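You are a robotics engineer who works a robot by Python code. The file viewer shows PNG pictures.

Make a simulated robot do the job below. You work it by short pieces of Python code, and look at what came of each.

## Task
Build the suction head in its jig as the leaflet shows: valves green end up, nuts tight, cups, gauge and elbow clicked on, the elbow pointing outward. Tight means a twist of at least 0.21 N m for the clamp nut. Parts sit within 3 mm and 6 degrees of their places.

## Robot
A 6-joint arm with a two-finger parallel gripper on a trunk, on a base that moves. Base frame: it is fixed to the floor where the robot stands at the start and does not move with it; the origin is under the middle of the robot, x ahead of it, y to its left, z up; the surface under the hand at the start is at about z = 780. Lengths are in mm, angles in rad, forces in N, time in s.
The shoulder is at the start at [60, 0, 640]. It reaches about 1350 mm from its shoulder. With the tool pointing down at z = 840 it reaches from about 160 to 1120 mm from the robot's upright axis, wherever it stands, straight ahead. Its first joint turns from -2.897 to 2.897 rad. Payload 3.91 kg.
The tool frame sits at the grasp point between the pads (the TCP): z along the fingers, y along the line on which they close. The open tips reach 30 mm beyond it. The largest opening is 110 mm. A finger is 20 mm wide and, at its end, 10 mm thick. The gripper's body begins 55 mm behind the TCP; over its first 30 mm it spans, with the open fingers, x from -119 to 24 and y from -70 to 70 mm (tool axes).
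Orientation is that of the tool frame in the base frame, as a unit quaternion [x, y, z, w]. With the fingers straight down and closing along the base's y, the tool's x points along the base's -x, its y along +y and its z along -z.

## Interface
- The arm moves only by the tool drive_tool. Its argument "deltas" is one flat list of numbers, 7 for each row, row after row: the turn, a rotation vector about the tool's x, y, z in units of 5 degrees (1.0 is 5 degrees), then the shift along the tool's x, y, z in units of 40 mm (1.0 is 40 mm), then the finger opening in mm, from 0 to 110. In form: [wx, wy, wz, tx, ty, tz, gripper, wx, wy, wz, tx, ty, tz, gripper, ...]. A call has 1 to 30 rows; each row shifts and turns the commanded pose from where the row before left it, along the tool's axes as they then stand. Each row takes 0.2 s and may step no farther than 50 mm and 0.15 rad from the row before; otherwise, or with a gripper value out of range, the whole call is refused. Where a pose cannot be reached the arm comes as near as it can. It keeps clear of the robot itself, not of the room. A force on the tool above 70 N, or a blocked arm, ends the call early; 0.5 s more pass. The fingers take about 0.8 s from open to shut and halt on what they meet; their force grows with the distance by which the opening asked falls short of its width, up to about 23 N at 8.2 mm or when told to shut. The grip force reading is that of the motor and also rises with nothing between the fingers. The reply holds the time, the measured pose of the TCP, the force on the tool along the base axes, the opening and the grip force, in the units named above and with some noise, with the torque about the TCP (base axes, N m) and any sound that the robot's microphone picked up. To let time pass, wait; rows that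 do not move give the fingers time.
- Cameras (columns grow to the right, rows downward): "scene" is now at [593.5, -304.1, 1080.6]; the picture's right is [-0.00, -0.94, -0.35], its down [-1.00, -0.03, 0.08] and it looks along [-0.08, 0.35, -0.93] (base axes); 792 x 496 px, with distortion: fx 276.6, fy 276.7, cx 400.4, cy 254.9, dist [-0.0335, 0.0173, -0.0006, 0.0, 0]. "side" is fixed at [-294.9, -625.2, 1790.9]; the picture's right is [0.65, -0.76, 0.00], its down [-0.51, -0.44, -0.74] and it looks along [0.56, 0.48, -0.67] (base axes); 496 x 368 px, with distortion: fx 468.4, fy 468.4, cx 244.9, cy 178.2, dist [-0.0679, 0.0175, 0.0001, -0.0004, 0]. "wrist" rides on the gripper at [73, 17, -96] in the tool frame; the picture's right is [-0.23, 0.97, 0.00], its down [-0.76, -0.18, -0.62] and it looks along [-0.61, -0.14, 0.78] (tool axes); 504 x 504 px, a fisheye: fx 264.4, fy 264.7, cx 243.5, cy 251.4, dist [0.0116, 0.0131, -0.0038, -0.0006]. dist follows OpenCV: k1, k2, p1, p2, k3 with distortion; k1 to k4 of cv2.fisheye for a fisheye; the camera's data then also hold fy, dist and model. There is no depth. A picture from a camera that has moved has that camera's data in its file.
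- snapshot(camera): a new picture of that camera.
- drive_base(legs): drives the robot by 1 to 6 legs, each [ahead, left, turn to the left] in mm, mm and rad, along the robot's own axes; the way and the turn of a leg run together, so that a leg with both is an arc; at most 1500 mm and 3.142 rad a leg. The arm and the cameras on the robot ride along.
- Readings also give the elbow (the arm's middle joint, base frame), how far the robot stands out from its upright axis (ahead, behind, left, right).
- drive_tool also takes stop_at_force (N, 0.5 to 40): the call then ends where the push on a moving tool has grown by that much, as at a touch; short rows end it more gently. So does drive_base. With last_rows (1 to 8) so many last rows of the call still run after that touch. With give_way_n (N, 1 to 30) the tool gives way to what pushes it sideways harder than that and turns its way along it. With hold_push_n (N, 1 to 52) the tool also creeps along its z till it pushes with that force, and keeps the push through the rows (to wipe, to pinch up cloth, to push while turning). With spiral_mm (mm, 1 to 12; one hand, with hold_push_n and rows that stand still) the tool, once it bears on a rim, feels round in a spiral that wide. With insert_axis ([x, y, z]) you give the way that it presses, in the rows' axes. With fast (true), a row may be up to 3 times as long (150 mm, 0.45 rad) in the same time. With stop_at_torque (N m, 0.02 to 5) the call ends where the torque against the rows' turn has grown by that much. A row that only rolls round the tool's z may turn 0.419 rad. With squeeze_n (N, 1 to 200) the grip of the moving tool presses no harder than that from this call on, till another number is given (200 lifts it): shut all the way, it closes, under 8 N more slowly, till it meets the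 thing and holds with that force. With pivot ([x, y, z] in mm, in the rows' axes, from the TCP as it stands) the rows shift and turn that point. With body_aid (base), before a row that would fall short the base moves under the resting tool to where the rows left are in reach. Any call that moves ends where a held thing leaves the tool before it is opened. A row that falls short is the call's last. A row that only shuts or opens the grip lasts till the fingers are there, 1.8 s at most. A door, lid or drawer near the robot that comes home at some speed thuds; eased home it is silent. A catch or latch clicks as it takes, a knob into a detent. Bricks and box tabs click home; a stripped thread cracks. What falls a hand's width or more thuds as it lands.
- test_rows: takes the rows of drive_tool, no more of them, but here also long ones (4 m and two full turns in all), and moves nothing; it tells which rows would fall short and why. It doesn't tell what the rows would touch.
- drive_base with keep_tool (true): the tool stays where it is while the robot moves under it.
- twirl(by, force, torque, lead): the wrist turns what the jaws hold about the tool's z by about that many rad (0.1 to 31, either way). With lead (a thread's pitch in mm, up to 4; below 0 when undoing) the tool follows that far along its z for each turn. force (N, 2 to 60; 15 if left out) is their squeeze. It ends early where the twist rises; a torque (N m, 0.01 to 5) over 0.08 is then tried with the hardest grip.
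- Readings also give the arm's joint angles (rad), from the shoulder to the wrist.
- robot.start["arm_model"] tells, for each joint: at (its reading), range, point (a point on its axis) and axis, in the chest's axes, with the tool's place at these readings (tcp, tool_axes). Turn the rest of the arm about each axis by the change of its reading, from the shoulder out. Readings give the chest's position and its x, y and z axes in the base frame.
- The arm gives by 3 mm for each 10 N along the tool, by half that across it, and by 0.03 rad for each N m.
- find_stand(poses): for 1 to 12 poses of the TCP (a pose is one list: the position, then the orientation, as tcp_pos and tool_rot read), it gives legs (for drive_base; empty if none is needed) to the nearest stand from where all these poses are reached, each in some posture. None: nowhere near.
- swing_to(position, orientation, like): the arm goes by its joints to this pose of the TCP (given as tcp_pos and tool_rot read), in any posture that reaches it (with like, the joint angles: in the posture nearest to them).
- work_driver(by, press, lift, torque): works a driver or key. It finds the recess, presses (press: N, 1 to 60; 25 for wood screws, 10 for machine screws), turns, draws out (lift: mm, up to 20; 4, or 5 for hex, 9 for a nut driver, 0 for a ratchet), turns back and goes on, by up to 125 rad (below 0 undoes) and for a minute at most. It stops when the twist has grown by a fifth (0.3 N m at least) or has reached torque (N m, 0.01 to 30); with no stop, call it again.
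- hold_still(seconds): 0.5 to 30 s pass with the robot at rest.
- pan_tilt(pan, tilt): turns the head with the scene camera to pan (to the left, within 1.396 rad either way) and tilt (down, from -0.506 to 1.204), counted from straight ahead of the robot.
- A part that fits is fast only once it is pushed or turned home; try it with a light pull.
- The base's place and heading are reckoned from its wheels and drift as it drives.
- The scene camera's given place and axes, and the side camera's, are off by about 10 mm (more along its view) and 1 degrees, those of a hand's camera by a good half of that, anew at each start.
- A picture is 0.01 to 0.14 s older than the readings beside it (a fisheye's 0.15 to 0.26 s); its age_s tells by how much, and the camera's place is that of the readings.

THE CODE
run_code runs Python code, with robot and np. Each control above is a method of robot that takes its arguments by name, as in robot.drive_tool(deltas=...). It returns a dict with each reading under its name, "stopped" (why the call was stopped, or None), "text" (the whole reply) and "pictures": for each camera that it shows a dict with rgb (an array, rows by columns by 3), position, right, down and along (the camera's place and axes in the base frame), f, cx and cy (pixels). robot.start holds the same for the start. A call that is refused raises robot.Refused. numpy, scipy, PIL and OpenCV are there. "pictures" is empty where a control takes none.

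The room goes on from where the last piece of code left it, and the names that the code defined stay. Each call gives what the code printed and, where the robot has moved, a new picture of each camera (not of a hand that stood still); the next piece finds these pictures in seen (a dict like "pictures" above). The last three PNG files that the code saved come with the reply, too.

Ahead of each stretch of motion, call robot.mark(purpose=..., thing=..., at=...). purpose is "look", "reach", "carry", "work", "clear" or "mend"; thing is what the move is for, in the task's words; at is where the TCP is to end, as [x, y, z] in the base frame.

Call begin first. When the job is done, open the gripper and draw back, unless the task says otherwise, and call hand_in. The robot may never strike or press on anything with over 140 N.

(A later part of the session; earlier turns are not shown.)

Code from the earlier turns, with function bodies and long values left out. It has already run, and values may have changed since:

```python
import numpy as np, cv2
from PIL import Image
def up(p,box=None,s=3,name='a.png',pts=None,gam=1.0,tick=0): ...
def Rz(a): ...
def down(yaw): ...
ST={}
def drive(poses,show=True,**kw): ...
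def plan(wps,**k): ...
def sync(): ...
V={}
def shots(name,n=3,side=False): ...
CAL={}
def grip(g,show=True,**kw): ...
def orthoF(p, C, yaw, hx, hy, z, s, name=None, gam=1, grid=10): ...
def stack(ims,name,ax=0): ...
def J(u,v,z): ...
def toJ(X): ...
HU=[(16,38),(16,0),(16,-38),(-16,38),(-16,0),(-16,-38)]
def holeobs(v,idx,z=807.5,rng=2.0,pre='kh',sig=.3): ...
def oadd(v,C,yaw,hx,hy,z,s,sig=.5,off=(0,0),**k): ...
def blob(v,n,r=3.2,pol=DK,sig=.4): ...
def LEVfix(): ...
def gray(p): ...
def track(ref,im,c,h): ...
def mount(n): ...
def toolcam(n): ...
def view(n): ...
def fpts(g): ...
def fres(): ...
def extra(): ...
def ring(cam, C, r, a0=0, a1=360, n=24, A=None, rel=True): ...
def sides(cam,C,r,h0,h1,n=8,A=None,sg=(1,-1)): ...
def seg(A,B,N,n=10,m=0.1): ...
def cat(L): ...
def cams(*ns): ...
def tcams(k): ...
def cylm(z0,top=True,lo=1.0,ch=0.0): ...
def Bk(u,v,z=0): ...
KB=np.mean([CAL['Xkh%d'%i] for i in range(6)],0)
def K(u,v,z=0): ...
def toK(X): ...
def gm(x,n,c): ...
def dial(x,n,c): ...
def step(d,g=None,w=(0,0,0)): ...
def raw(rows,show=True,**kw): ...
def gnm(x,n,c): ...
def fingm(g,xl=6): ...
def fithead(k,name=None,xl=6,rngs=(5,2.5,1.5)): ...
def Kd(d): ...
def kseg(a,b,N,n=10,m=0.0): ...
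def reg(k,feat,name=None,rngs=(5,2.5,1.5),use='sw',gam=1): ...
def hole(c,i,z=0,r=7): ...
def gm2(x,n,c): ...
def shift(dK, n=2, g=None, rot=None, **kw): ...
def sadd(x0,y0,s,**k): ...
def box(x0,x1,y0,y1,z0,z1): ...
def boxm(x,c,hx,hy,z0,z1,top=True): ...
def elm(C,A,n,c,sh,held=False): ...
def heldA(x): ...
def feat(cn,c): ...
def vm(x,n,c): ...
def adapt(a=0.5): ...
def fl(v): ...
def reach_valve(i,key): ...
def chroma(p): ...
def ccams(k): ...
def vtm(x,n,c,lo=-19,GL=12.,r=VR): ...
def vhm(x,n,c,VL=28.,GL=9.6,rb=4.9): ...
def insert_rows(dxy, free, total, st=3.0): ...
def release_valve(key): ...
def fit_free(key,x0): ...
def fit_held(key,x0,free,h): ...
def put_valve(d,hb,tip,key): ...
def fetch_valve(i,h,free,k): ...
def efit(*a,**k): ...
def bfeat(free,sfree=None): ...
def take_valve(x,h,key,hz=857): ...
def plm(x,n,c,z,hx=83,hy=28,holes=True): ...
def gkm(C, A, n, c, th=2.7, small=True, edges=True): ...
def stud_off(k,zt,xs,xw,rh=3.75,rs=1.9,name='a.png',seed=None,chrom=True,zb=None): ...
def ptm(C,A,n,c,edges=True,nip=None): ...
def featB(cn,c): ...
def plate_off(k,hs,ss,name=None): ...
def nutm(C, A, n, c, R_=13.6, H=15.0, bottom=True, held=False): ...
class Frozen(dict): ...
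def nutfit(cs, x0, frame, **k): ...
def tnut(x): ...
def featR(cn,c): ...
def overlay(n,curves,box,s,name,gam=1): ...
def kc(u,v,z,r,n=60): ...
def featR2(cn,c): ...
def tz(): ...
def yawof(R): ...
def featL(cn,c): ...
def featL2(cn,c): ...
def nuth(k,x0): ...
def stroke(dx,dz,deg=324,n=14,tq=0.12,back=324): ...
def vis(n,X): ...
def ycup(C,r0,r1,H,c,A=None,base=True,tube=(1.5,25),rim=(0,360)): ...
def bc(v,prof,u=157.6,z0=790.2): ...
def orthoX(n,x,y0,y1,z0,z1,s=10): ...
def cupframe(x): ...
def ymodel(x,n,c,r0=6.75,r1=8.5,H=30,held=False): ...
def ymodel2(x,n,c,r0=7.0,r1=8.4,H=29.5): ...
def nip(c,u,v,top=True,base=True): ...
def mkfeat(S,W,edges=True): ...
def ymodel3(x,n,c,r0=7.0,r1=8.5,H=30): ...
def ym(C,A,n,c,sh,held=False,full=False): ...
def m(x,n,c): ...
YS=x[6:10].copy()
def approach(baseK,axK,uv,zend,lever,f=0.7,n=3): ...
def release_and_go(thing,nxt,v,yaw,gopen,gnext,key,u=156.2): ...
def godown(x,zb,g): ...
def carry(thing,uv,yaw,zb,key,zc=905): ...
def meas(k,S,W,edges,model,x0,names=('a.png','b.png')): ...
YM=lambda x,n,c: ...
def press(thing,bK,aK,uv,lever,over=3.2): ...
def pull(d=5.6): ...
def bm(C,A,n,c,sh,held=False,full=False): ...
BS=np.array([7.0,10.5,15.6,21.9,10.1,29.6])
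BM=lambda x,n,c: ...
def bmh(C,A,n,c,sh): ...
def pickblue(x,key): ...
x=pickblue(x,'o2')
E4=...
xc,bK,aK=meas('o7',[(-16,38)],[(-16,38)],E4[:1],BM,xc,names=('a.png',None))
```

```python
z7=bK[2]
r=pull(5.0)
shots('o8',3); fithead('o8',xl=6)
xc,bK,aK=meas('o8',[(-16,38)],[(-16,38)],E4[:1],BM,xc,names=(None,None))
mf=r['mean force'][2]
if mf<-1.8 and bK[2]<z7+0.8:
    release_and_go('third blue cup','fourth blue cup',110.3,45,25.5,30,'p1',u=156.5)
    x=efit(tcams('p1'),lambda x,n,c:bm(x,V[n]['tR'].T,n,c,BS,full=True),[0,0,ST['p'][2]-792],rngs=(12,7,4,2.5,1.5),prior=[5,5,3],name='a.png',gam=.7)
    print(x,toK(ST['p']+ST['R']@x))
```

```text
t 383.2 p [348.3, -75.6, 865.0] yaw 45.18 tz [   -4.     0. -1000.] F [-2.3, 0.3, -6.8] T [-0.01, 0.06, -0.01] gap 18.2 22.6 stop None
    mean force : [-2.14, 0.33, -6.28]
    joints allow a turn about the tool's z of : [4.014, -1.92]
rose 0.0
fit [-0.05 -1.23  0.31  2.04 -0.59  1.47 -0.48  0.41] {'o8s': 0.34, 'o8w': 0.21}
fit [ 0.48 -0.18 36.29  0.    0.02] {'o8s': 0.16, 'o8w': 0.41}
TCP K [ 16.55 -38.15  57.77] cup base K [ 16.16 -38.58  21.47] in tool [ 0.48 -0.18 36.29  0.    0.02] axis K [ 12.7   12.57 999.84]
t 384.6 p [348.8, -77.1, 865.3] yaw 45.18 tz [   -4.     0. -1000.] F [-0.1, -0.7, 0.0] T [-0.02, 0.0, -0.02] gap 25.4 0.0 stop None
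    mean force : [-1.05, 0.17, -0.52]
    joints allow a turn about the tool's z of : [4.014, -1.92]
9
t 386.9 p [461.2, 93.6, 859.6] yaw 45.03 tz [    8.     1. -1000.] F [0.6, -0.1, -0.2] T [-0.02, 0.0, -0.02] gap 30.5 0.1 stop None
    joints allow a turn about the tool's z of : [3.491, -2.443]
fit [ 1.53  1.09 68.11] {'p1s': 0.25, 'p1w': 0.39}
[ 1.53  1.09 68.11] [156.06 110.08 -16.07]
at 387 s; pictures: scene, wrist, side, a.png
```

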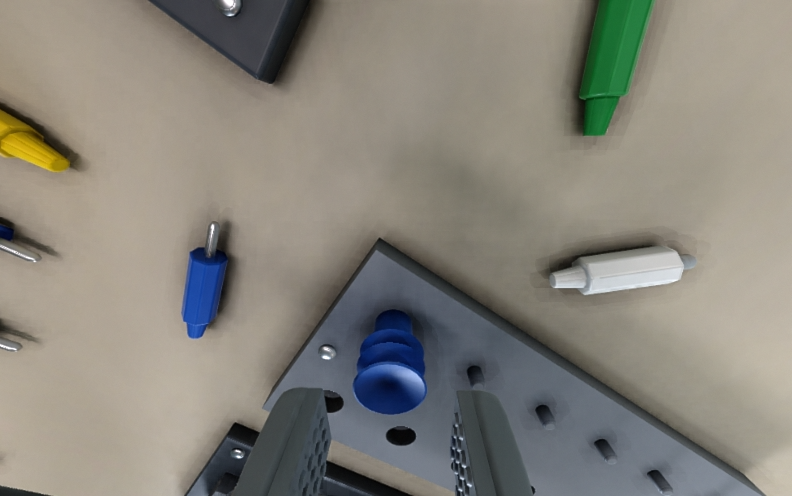

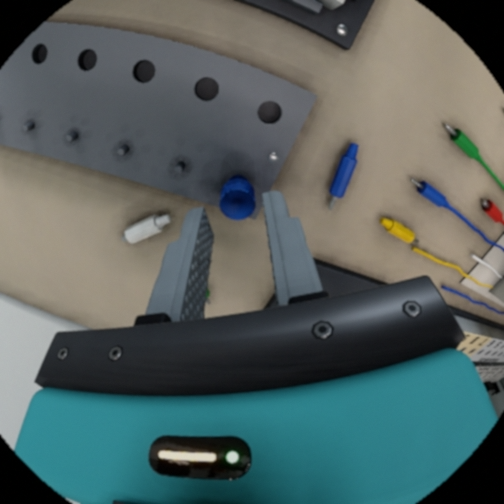

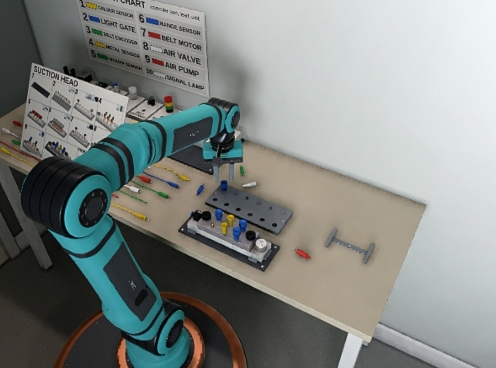

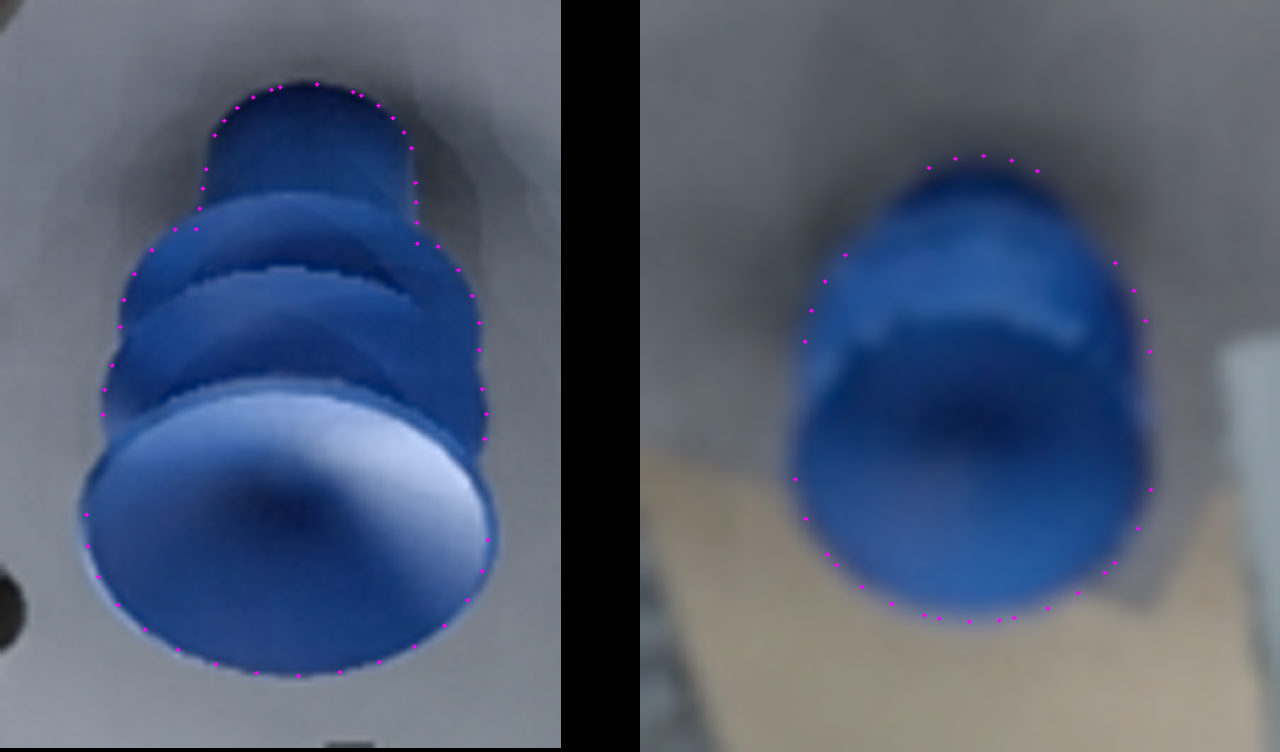

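```python
x=pickblue(x,'p2')
carry('fourth blue cup',(-15.8,38.2),45,x[2],'p5',zc=920)
Image.fromarray(V['p5s']['rgb']).resize((1584,992),Image.LANCZOS).save('a.png')
up(V['p5w'],(100,70,380,350),3.5,'b.png',gam=.8)
```

```text
t 388.0 p [460.7, 94.0, 828.8] yaw 45.18 tz [   -1.     2. -1000.] F [0.3, -0.2, -0.5] T [0.0, 0.0, 0.03] gap 27.7 0.0 stop None
    joints allow a turn about the tool's z of : [3.491, -2.443]
fit [ 0.84 -0.8  37.37] {'p2s': 0.29, 'p2w': 0.34}
[ 0.84 -0.8  37.37]
t 388.7 p [461.0, 92.8, 826.9] yaw 45.18 tz [   -3.     1. -1000.] F [0.1, -0.9, 0.5] T [-0.02, -0.02, -0.02] gap 18.5 23.2 stop None
    joints allow a turn about the tool's z of : [3.491, -2.443]
  M-C [2.34 0.58 2.01] [ 1.82 -2.28  3.09]
15
t 392.2 p [302.8, -6.3, 887.9] yaw 45.18 tz [   -1.     2. -1000.] F [0.7, -1.0, -0.6] T [0.0, -0.03, -0.01] gap 18.5 23.3 stop None
    joints allow a turn about the tool's z of : [3.665, -2.094]
at 392 s; pictures: scene, wrist, side, a.png, b.png
```

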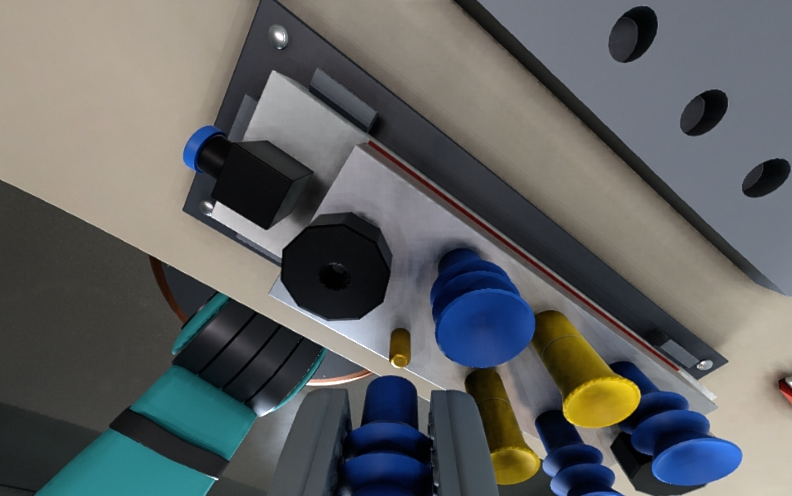

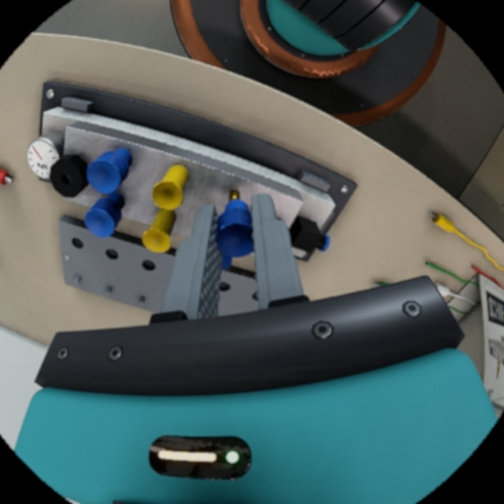

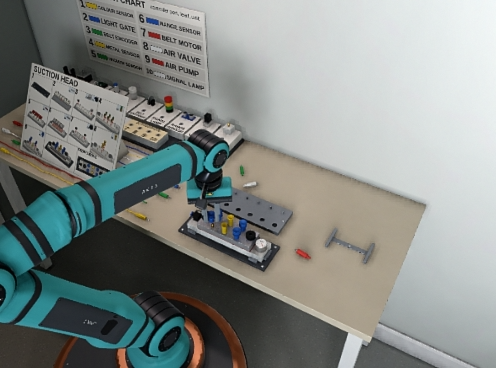

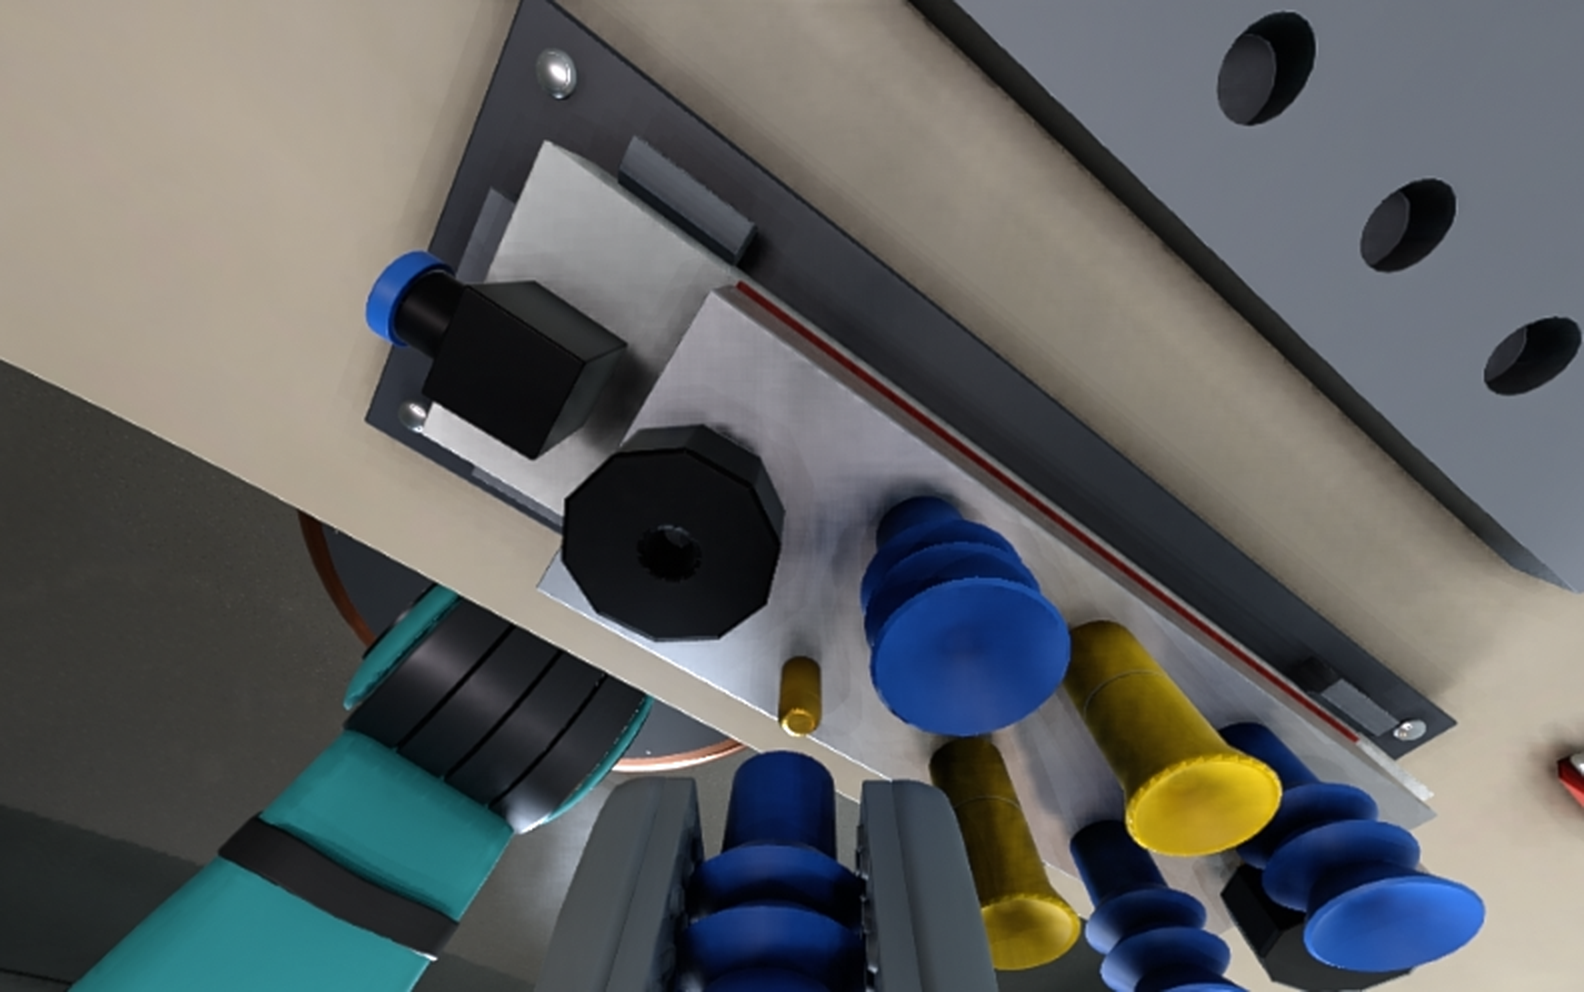

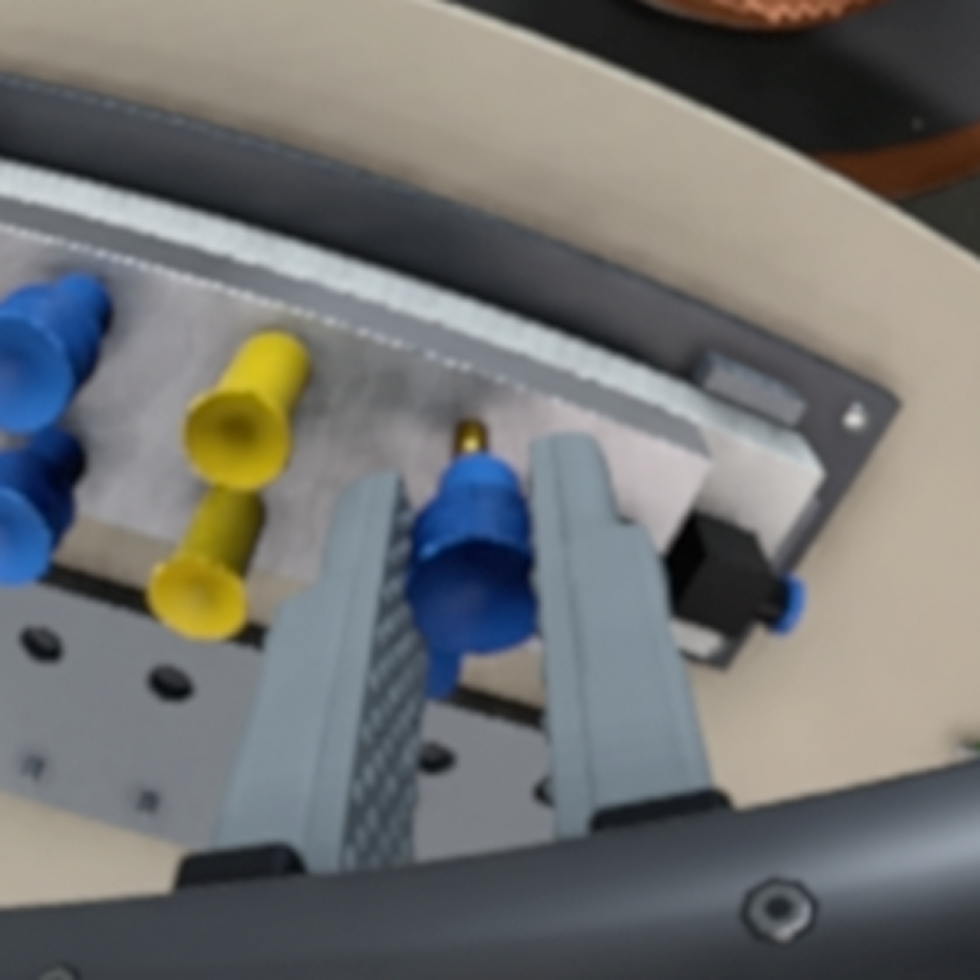

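```python
E5=[((28,20,21),(28,80,21),(1,0,0),12),((10,83,21),(27,83,21),(0,1,0),5),((-28,45,21),(-28,58,21),(-1,0,0),5),((-28,76,21),(-28,82,21),(-1,0,0),3),((-28,20,21),(-28,28,21),(-1,0,0),4)]
_mk=mkfeat
def mkfeat(S,W,edges=True):
    f0=_mk(S,W,edges)
    def f(cn,c):
        L=f0(cn,c)
        if cn=='w' and WX[0]: L+=WX[0](c)
        return L
    return f
WX=[lambda c:[ring(c,K(-16,0,21),7,-60,60,7),ring(c,K(-16,0,21+YS[3]),YS[2],110,160,4),ring(c,K(-16,0,21+YS[3]),YS[2],200,250,4),kseg((-28,-60,21),(-28,75,21),(-1,0,0),12)]]
xc,bK,aK=meas('p5',[(-16,38)],[(-16,38,False)],E5,BM,[0.0,0,36.5,0,0])
```

```text
fit [-1.82 -0.5  -0.22  0.41  0.45  0.49 -0.26 -0.09] {'p5s': 0.34, 'p5w': 0.26}
fit [-0.12 -0.14 36.01  0.01  0.01] {'p5s': 0.11, 'p5w': 0.55}
TCP K [-17.84  39.03  80.13] cup base K [-17.68  39.03  44.12] in tool [-0.12 -0.14 36.01  0.01  0.01] axis K [  4.96  16.77 999.85]
at 392 s; pictures: a.png, b.png
```

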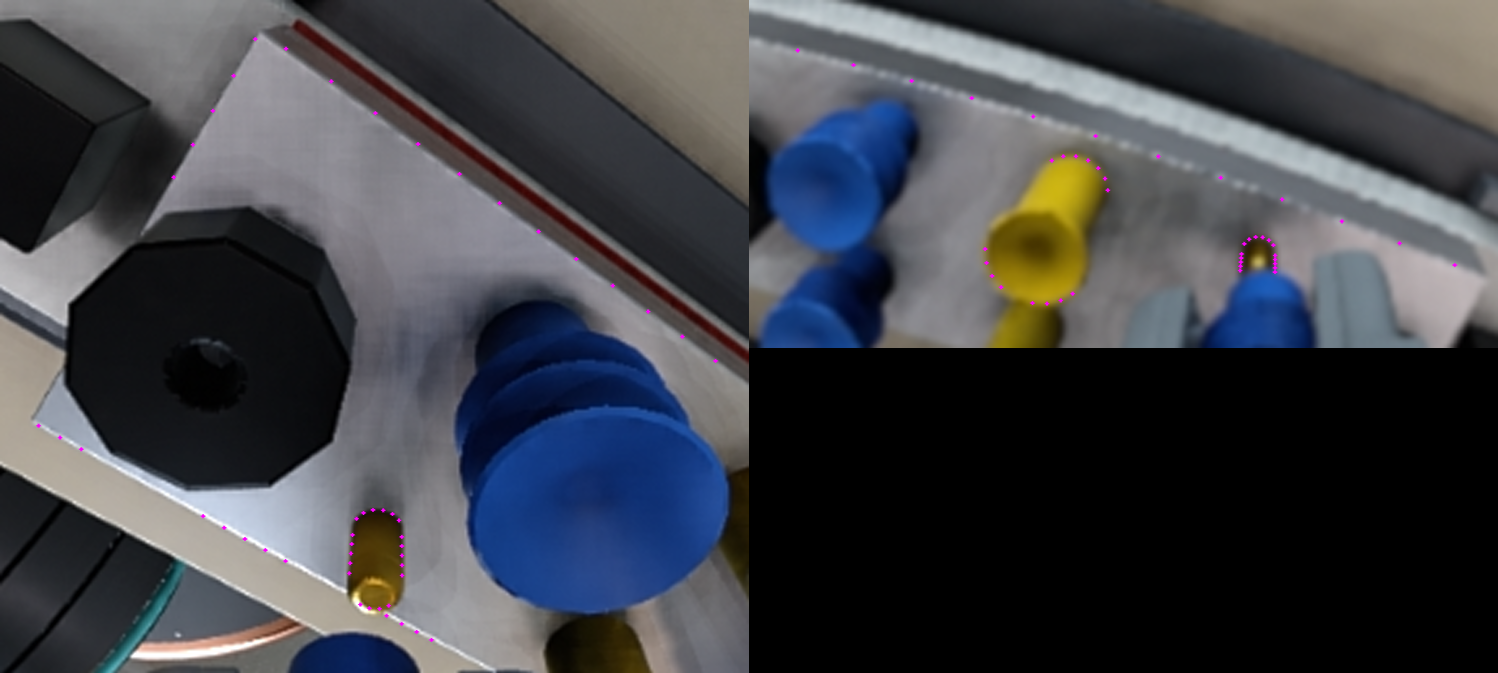

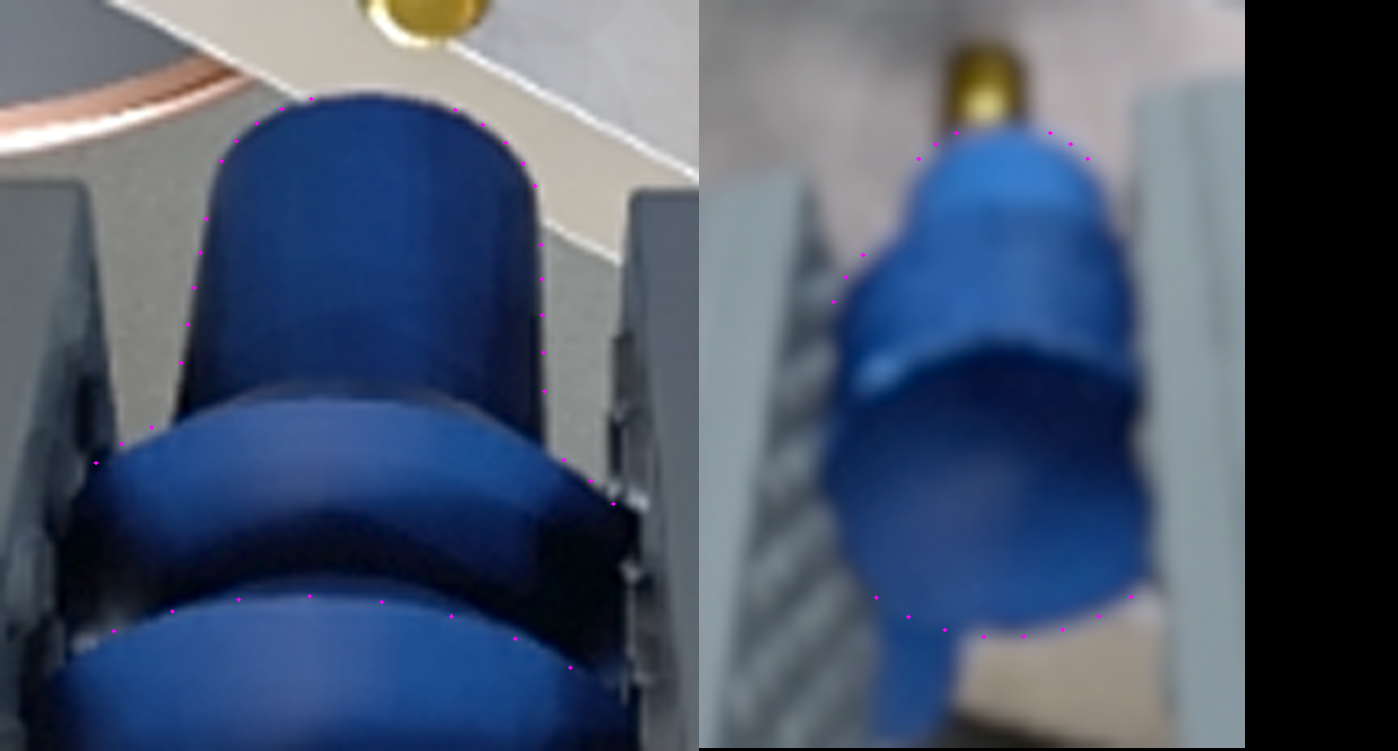

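```python
r=press('fourth blue cup',bK,np.array([0,0.009,1]),(-16.1,37.8),xc[2],over=3.0)
shots('p7',3); fithead('p7',xl=6)
E6=[((28,30,21),(28,80,21),(1,0,0),12),((12,83,21),(27,83,21),(0,1,0),5)]
xc,bK,aK=meas('p7',[],[],E6,BM,xc,names=('a.png',None))
```

```text
t 394.6 p [303.3, -8.5, 864.8] yaw 45.18 tz [   -2.     4. -1000.] F [-0.6, -0.9, 12.8] T [0.03, 0.07, 0.03] gap 18.5 22.9 stop None
    joints allow a turn about the tool's z of : [3.84, -2.094]
    heard : snap
moved [  0.11  -2.25 -23.1 ]
fit [-0.85  0.43 -0.09  0.11 -0.11 -0.57 -0.14 -0.02] {'p7s': 0.11, 'p7w': 0.58}
fit [-0.33 -0.1  36.11  0.01  0.01] {'p7s': 0.16, 'p7w': 0.35}
TCP K [-16.61  37.52  57.17] cup base K [-16.32  37.77  21.06] in tool [-0.33 -0.1  36.11  0.01  0.01] axis K [  2.57   9.09 999.96]
at 395 s; pictures: scene, wrist, side, a.png
```

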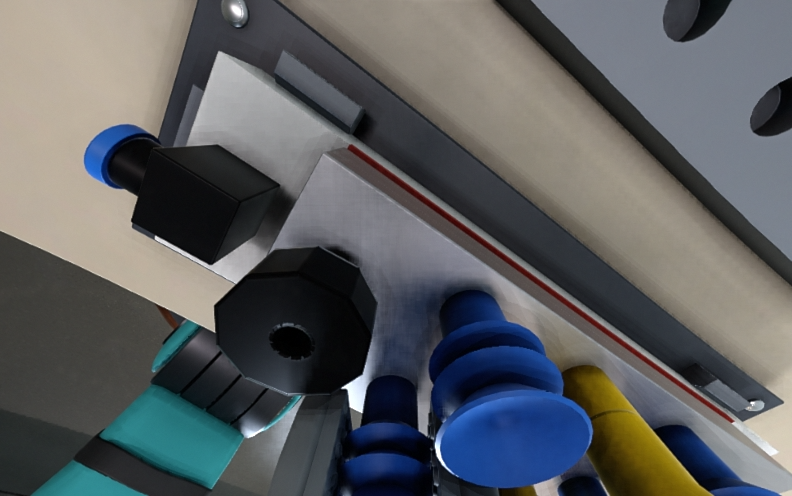

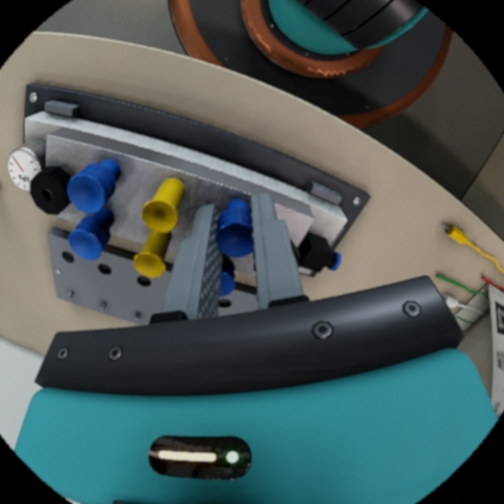

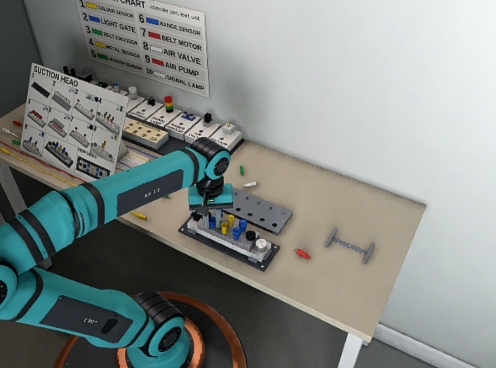

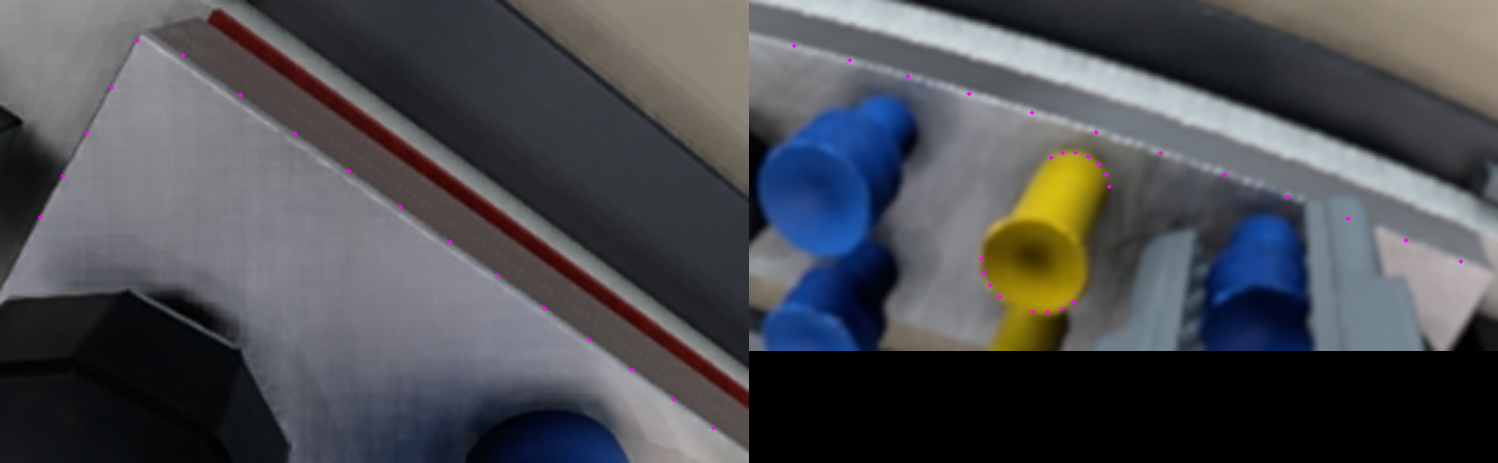

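```python
z7=bK[2]
r=pull(5.3)
shots('p8',3); fithead('p8',xl=6)
xc,bK,aK=meas('p8',[],[],E6,BM,xc,names=(None,None))
mf=r['mean force'][2]
if mf<-1.8 and bK[2]<z7+0.8:
    robot.mark(purpose='clear',thing='fourth blue cup',at=[318,-35,1000])
    grip(25.5); sync(); p=ST['p']
    P=plan([([p[0],p[1],885],down(45),25.5,12),([p[0],p[1],920],down(45),28),([318,-35,1000],down(25),90)],rad=15)
    drive(P)
    shots('q1',4,side=True)
    Image.fromarray(V['q1s']['rgb']).resize((1584,992),Image.LANCZOS).save('a.png')
    up(V['q1w'],(60,40,440,330),3.5,'b.png',gam=.85)
```

```text
t 395.5 p [303.1, -8.5, 864.9] yaw 45.18 tz [    5.     4. -1000.] F [0.9, -0.6, -0.1] T [0.03, 0.19, -0.02] gap 18.5 22.5 stop None
    mean force : [0.15, -0.27, -0.61]
    joints allow a turn about the tool's z of : [3.84, -2.094]
rose 0.10000000000002274
fit [-0.82  0.35 -0.21  0.18 -0.01  0.02 -0.08  0.02] {'p8s': 0.14, 'p8w': 0.6}
fit [-0.36 -0.08 36.1   0.01  0.01] {'p8s': 0.19, 'p8w': 0.3}
TCP K [-16.8   37.48  57.15] cup base K [-16.26  37.73  21.04] in tool [-0.36 -0.08 36.1   0.01  0.01] axis K [ -3.86   7.66 999.96]
at 395 s; pictures: scene, wrist, side
```

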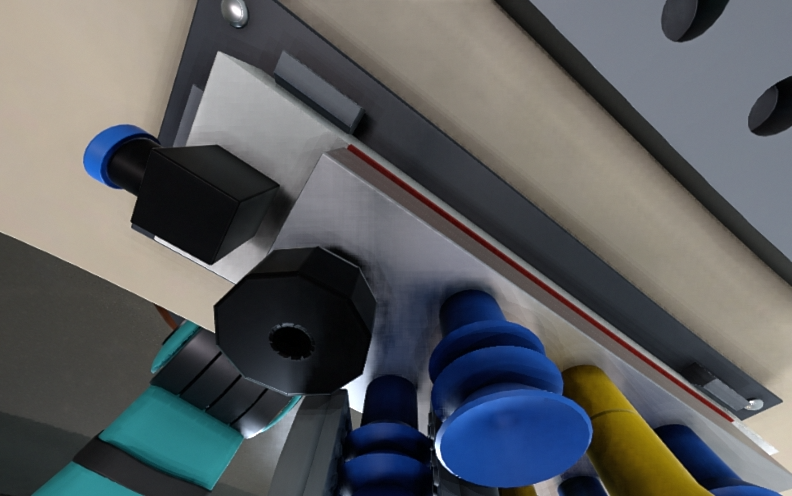

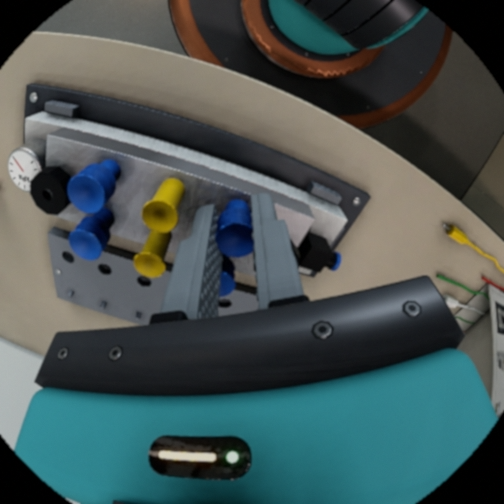

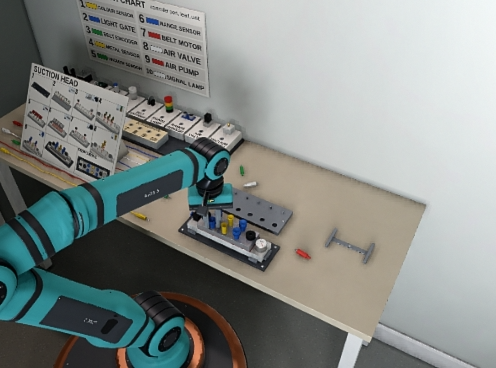

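```python
r=raw([step(ST['R'].T@np.array([0,0,1.2])),step((0,0,0)),step((0,0,0)),step((0,0,0))])
shots('p8',3); fithead('p8',xl=6)
xc,bK,aK=meas('p8',[],[],E6,BM,xc,names=(None,None))
mf=r['mean force'][2]
if mf<-1.8 and bK[2]<z7+0.8:
    robot.mark(purpose='clear',thing='fourth blue cup',at=[318,-35,1000])
    grip(25.5); sync(); p=ST['p']
    P=plan([([p[0],p[1],885],down(45),25.5,12),([p[0],p[1],920],down(45),28),([318,-35,1000],down(25),90)],rad=15)
    drive(P)
    shots('q1',4,side=True)
    Image.fromarray(V['q1s']['rgb']).resize((1584,992),Image.LANCZOS).save('a.png')
    up(V['q1w'],(60,40,440,330),4,'b.png',gam=.85)
```

```text
t 396.3 p [303.4, -8.0, 865.2] yaw 45.18 tz [    1.     3. -1000.] F [-1.4, -1.6, -6.0] T [0.06, 0.22, 0.0] gap 18.5 23.4 stop None
    mean force : [-1.27, -0.67, -4.97]
    joints allow a turn about the tool's z of : [3.84, -2.094]
fit [-0.97 -0.   -0.51  0.15 -0.01 -0.02 -0.04 -0.  ] {'p8s': 0.14, 'p8w': 0.63}
fit [-0.23  0.01 36.16  0.01  0.01] {'p8s': 0.14, 'p8w': 0.32}
TCP K [-16.62  37.59  57.15] cup base K [-16.38  37.82  20.99] in tool [-0.23  0.01 36.16  0.01  0.01] axis K [  5.3   10.15 999.93]
t 398.1 p [303.3, -6.8, 864.3] yaw 45.18 tz [    4.     2. -1000.] F [0.1, 0.3, 0.0] T [-0.03, 0.02, 0.04] gap 25.3 0.1 stop None
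    mean force : [-0.47, -0.25, -0.24]
    joints allow a turn about the tool's z of : [3.84, -2.094]
t 400.1 p [318.0, -36.6, 1004.0] yaw 24.82 tz [   -2.    -2. -1000.] F [-0.6, 0.0, -0.2] T [-0.02, -0.01, 0.03] gap 89.5 0.0 stop None
    joints allow a turn about the tool's z of : [3.491, -2.443]
at 400 s; pictures: scene, wrist, side, a.png, b.png
```

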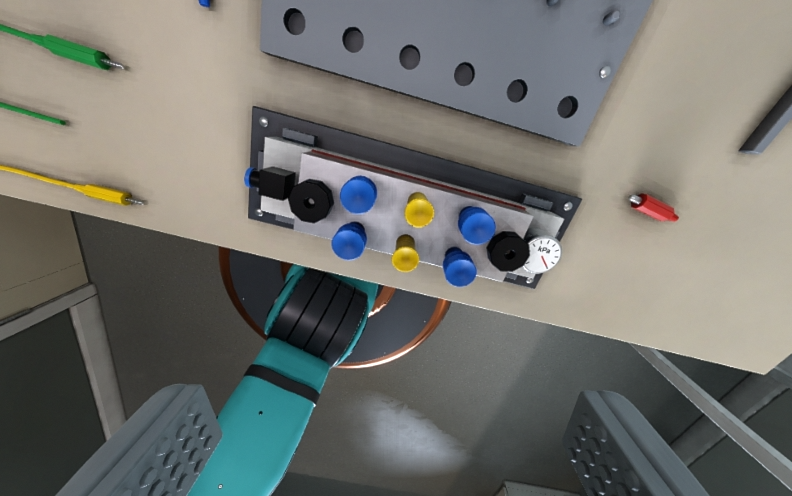

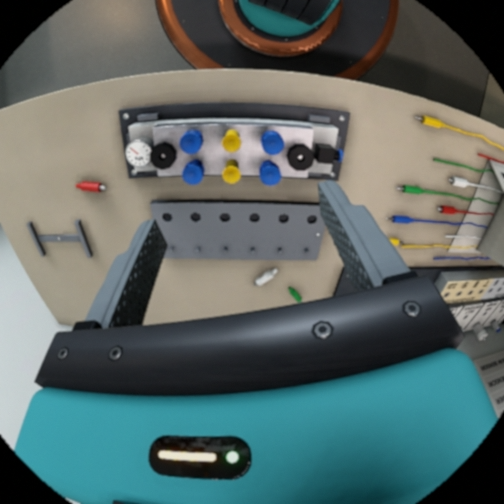

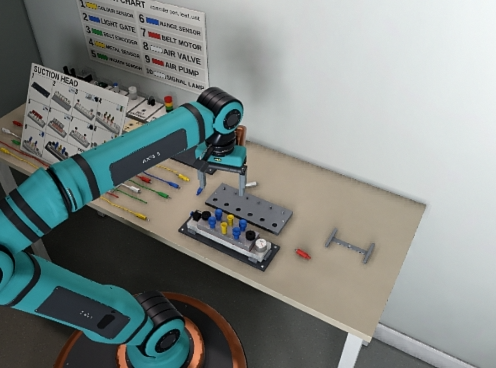

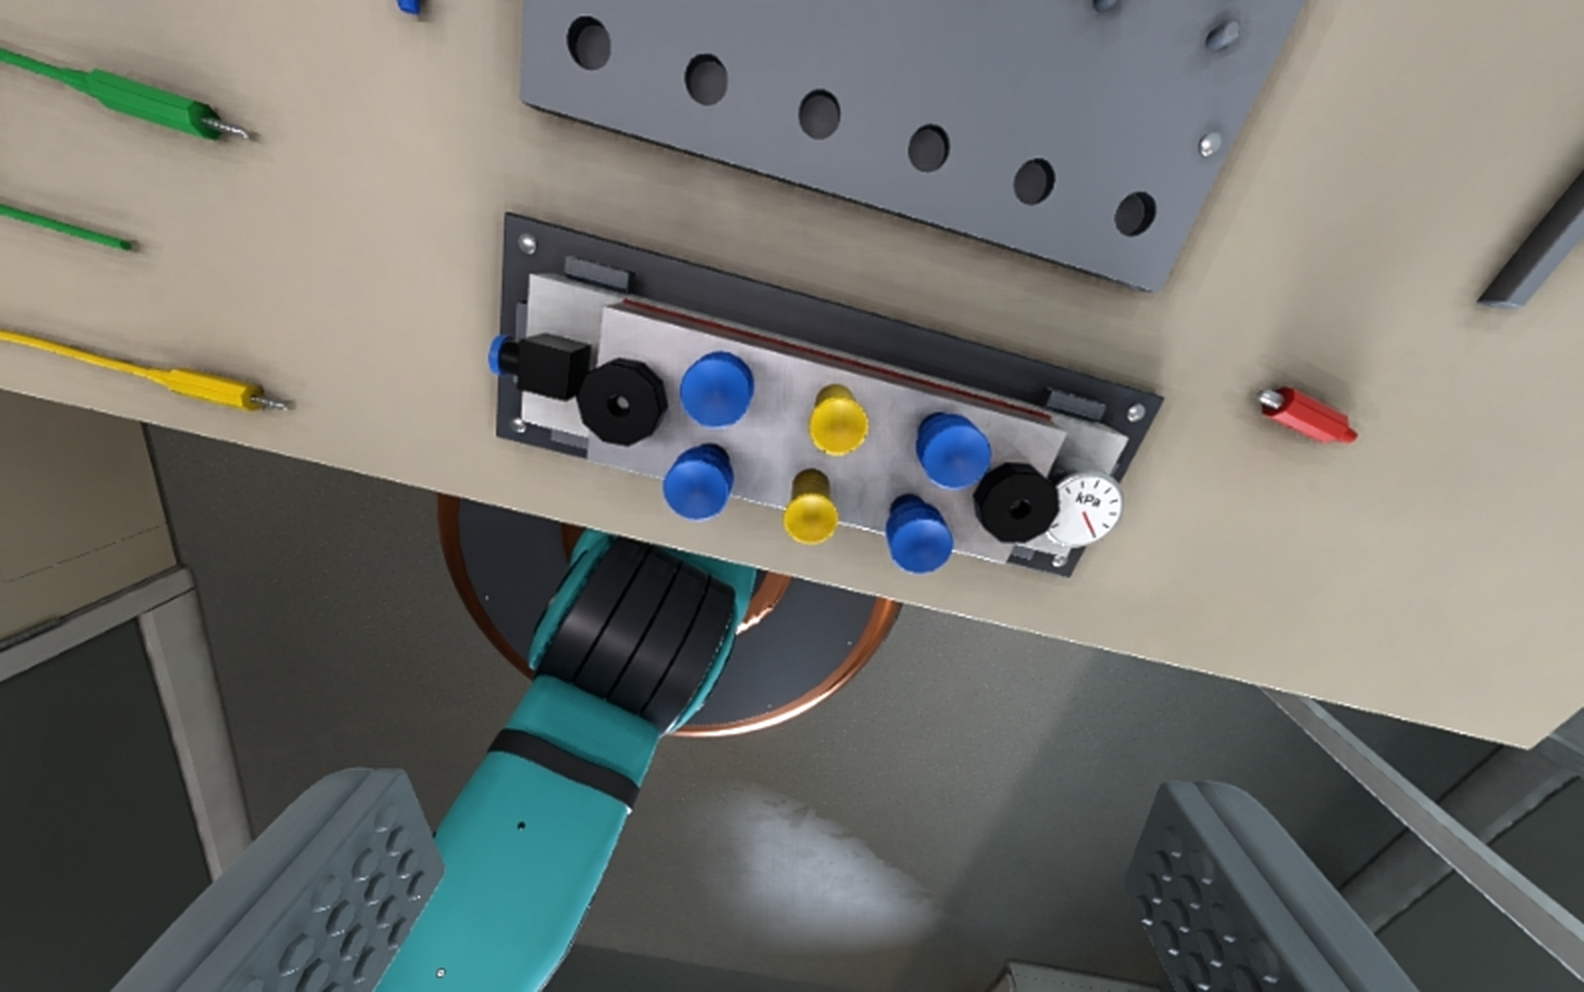

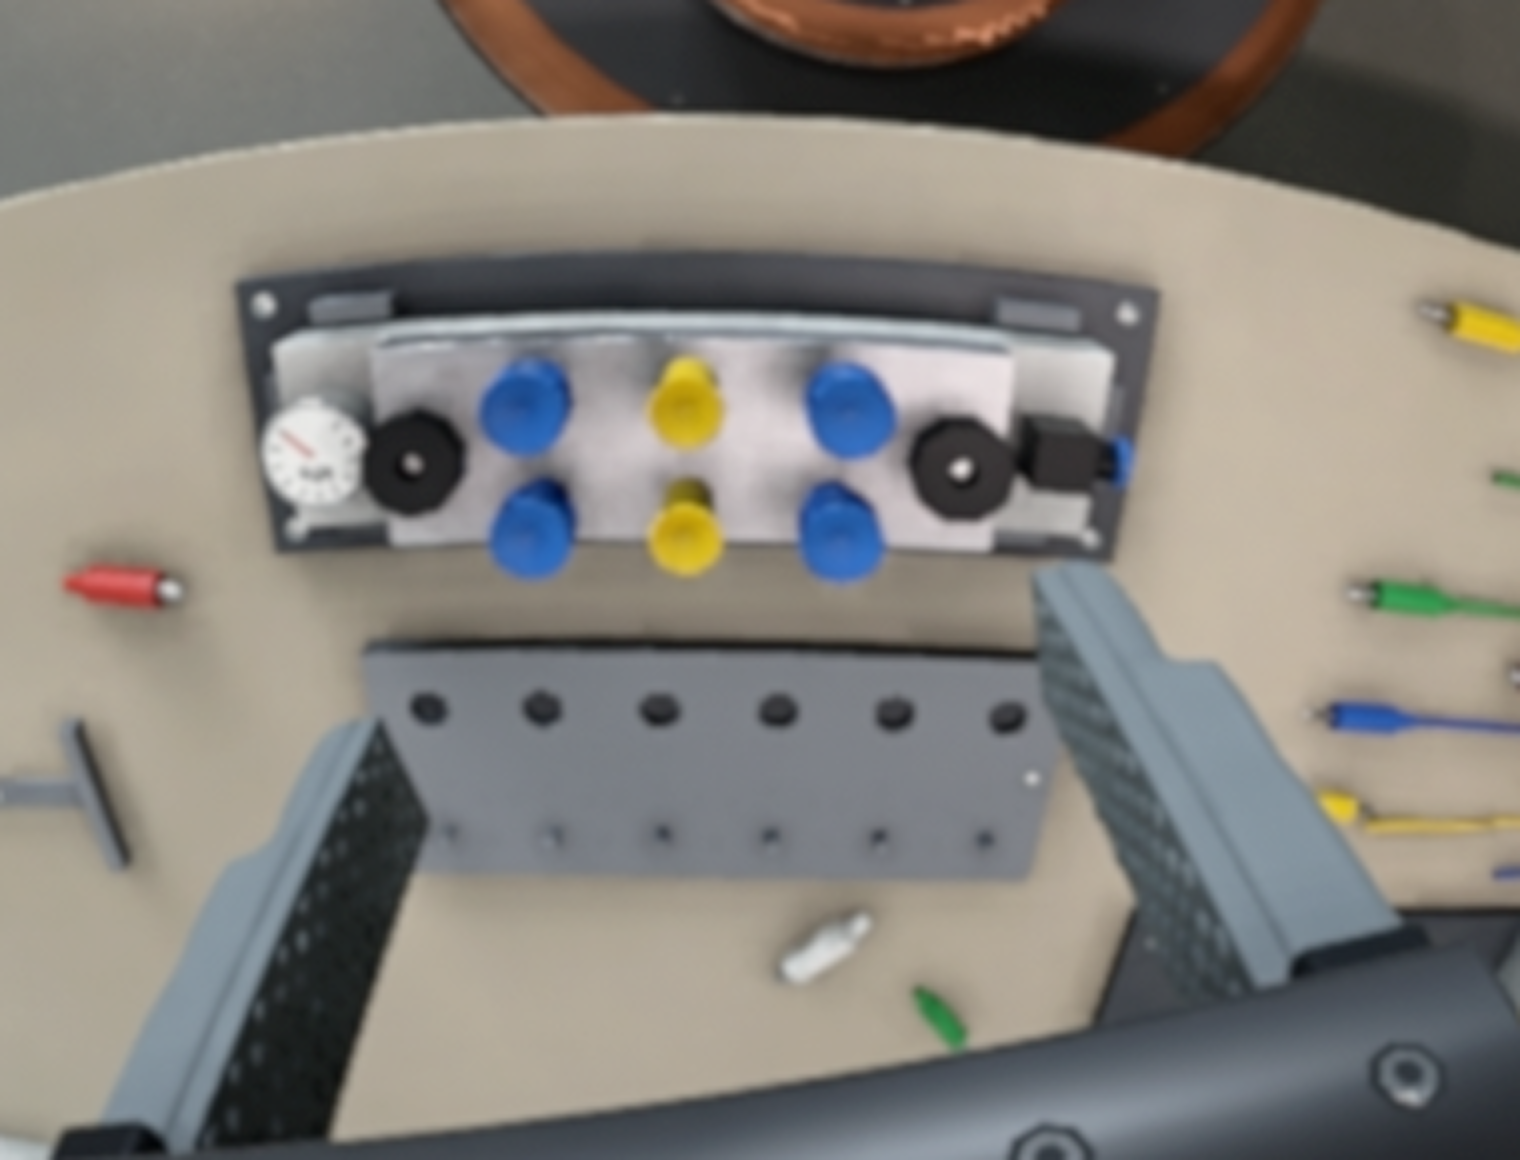

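```python
WX[0]=None
def fq(cn,c):
    if cn=='s': return [kseg((28,-80,21),(28,80,21),(1,0,0),16),kseg((15,83,21),(27,83,21),(0,1,0),4),kseg((15,-83,21),(27,-83,21),(0,-1,0),4),kseg((-28,-80,21),(-28,-60,21),(-1,0,0),5),kseg((-28,58,21),(-28,80,21),(-1,0,0),5)]
    return [kseg((28,60,21),(28,80,21),(1,0,0),4),kseg((28,-80,21),(28,-60,21),(1,0,0),4),kseg((-28,-80,21),(-28,80,21),(-1,0,0),12),kseg((-27,83,21),(-15,83,21),(0,1,0),4)]
CAL['Tq1']=np.zeros(6); CAL['Pq1']=np.zeros(2)
reg('q1',fq,name=None,rngs=(6,4,2.5,1.5))
# nut angles now and right after tightening
def nutang(keys,v,a0):
    cs=cams(*keys); best=[]
    for da in (0,):
        x=nutfit(cs,np.array([*K(1,v,37),a0+da,13.92,10.4]),lambda x:(x[:3],Rz(x[3]),x[4],x[5]),rngs=(5,3,1.5),prior=[2,2,.5,15,.05,.05],name=None); best.append(x)
    return best[0]
a1=(-50.67+19.07)%36; a2=(-22.15+18.27)%36
for v,a in ((-70,a1),(70,a2)):
    x=nutang(['q1s'],v,a); print('nut',v,'angle after tightening',round(a,1),'now',round(x[3]%36,1),toK(x[:3]))
for (u,v) in HU:
    rr,H=(YS[2],YS[3]) if v==0 else (10.3,29.6)
    x=efit({n:chroma(c) for n,c in cams('q1s','q1w').items()},lambda x,n,c:[ring(c,x,rr,100,260,14)],K(u,v,21+H),rngs=(4,2.5,1.5),prior=[3,3,3],name=None,show=False)
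    print((u,v),'rim off by',toK(x)-[u,v,21+H])
a=orthoF(view('p8s'),K(0,102.5,0)[:2],10,25,35,KB[2]+20,10,gam=.6,grid=5)
b=orthoF(view('q1s'),K(0,0,0)[:2],10,50,140,KB[2],5,gam=.8,grid=0)
Image.fromarray(a).save('a.png'); Image.fromarray(b).save('b.png')
d0=robot.start['pictures']['side']['rgb']; Image.fromarray(cv2.resize(np.hstack([d0,V['q1d']['rgb']]),None,fx=1.6,fy=1.6,interpolation=cv2.INTER_CUBIC)).save('c.png')
```

```text
fit [-0.35  0.1  -0.36 -0.35 -0.06  0.22 -0.29  0.13] {'q1s': 0.09, 'q1w': 0.21}
fit [ 338.62 -111.58  844.62    4.08   13.93   10.4 ] {'q1s': 0.08}
nut -70 angle after tightening 4.4 now 4.1 [  1.03 -70.69  37.08]
fit [314.24  26.52 844.57  31.78  13.92  10.4 ] {'q1s': 0.08}
nut 70 angle after tightening 32.1 now 31.8 [ 1.   69.54 37.02]
(16, 38) rim off by [ 0.11  0.4  -1.52]
(16, 0) rim off by [ 0.41  0.09 -0.19]
(16, -38) rim off by [ 0.32 -0.34 -1.31]
(-16, 38) rim off by [-0.3   0.48 -2.01]
(-16, 0) rim off by [-0.4   0.06 -1.56]
(-16, -38) rim off by [-0.06 -0.18 -1.63]
at 400 s; pictures: a.png, b.png, c.png
```

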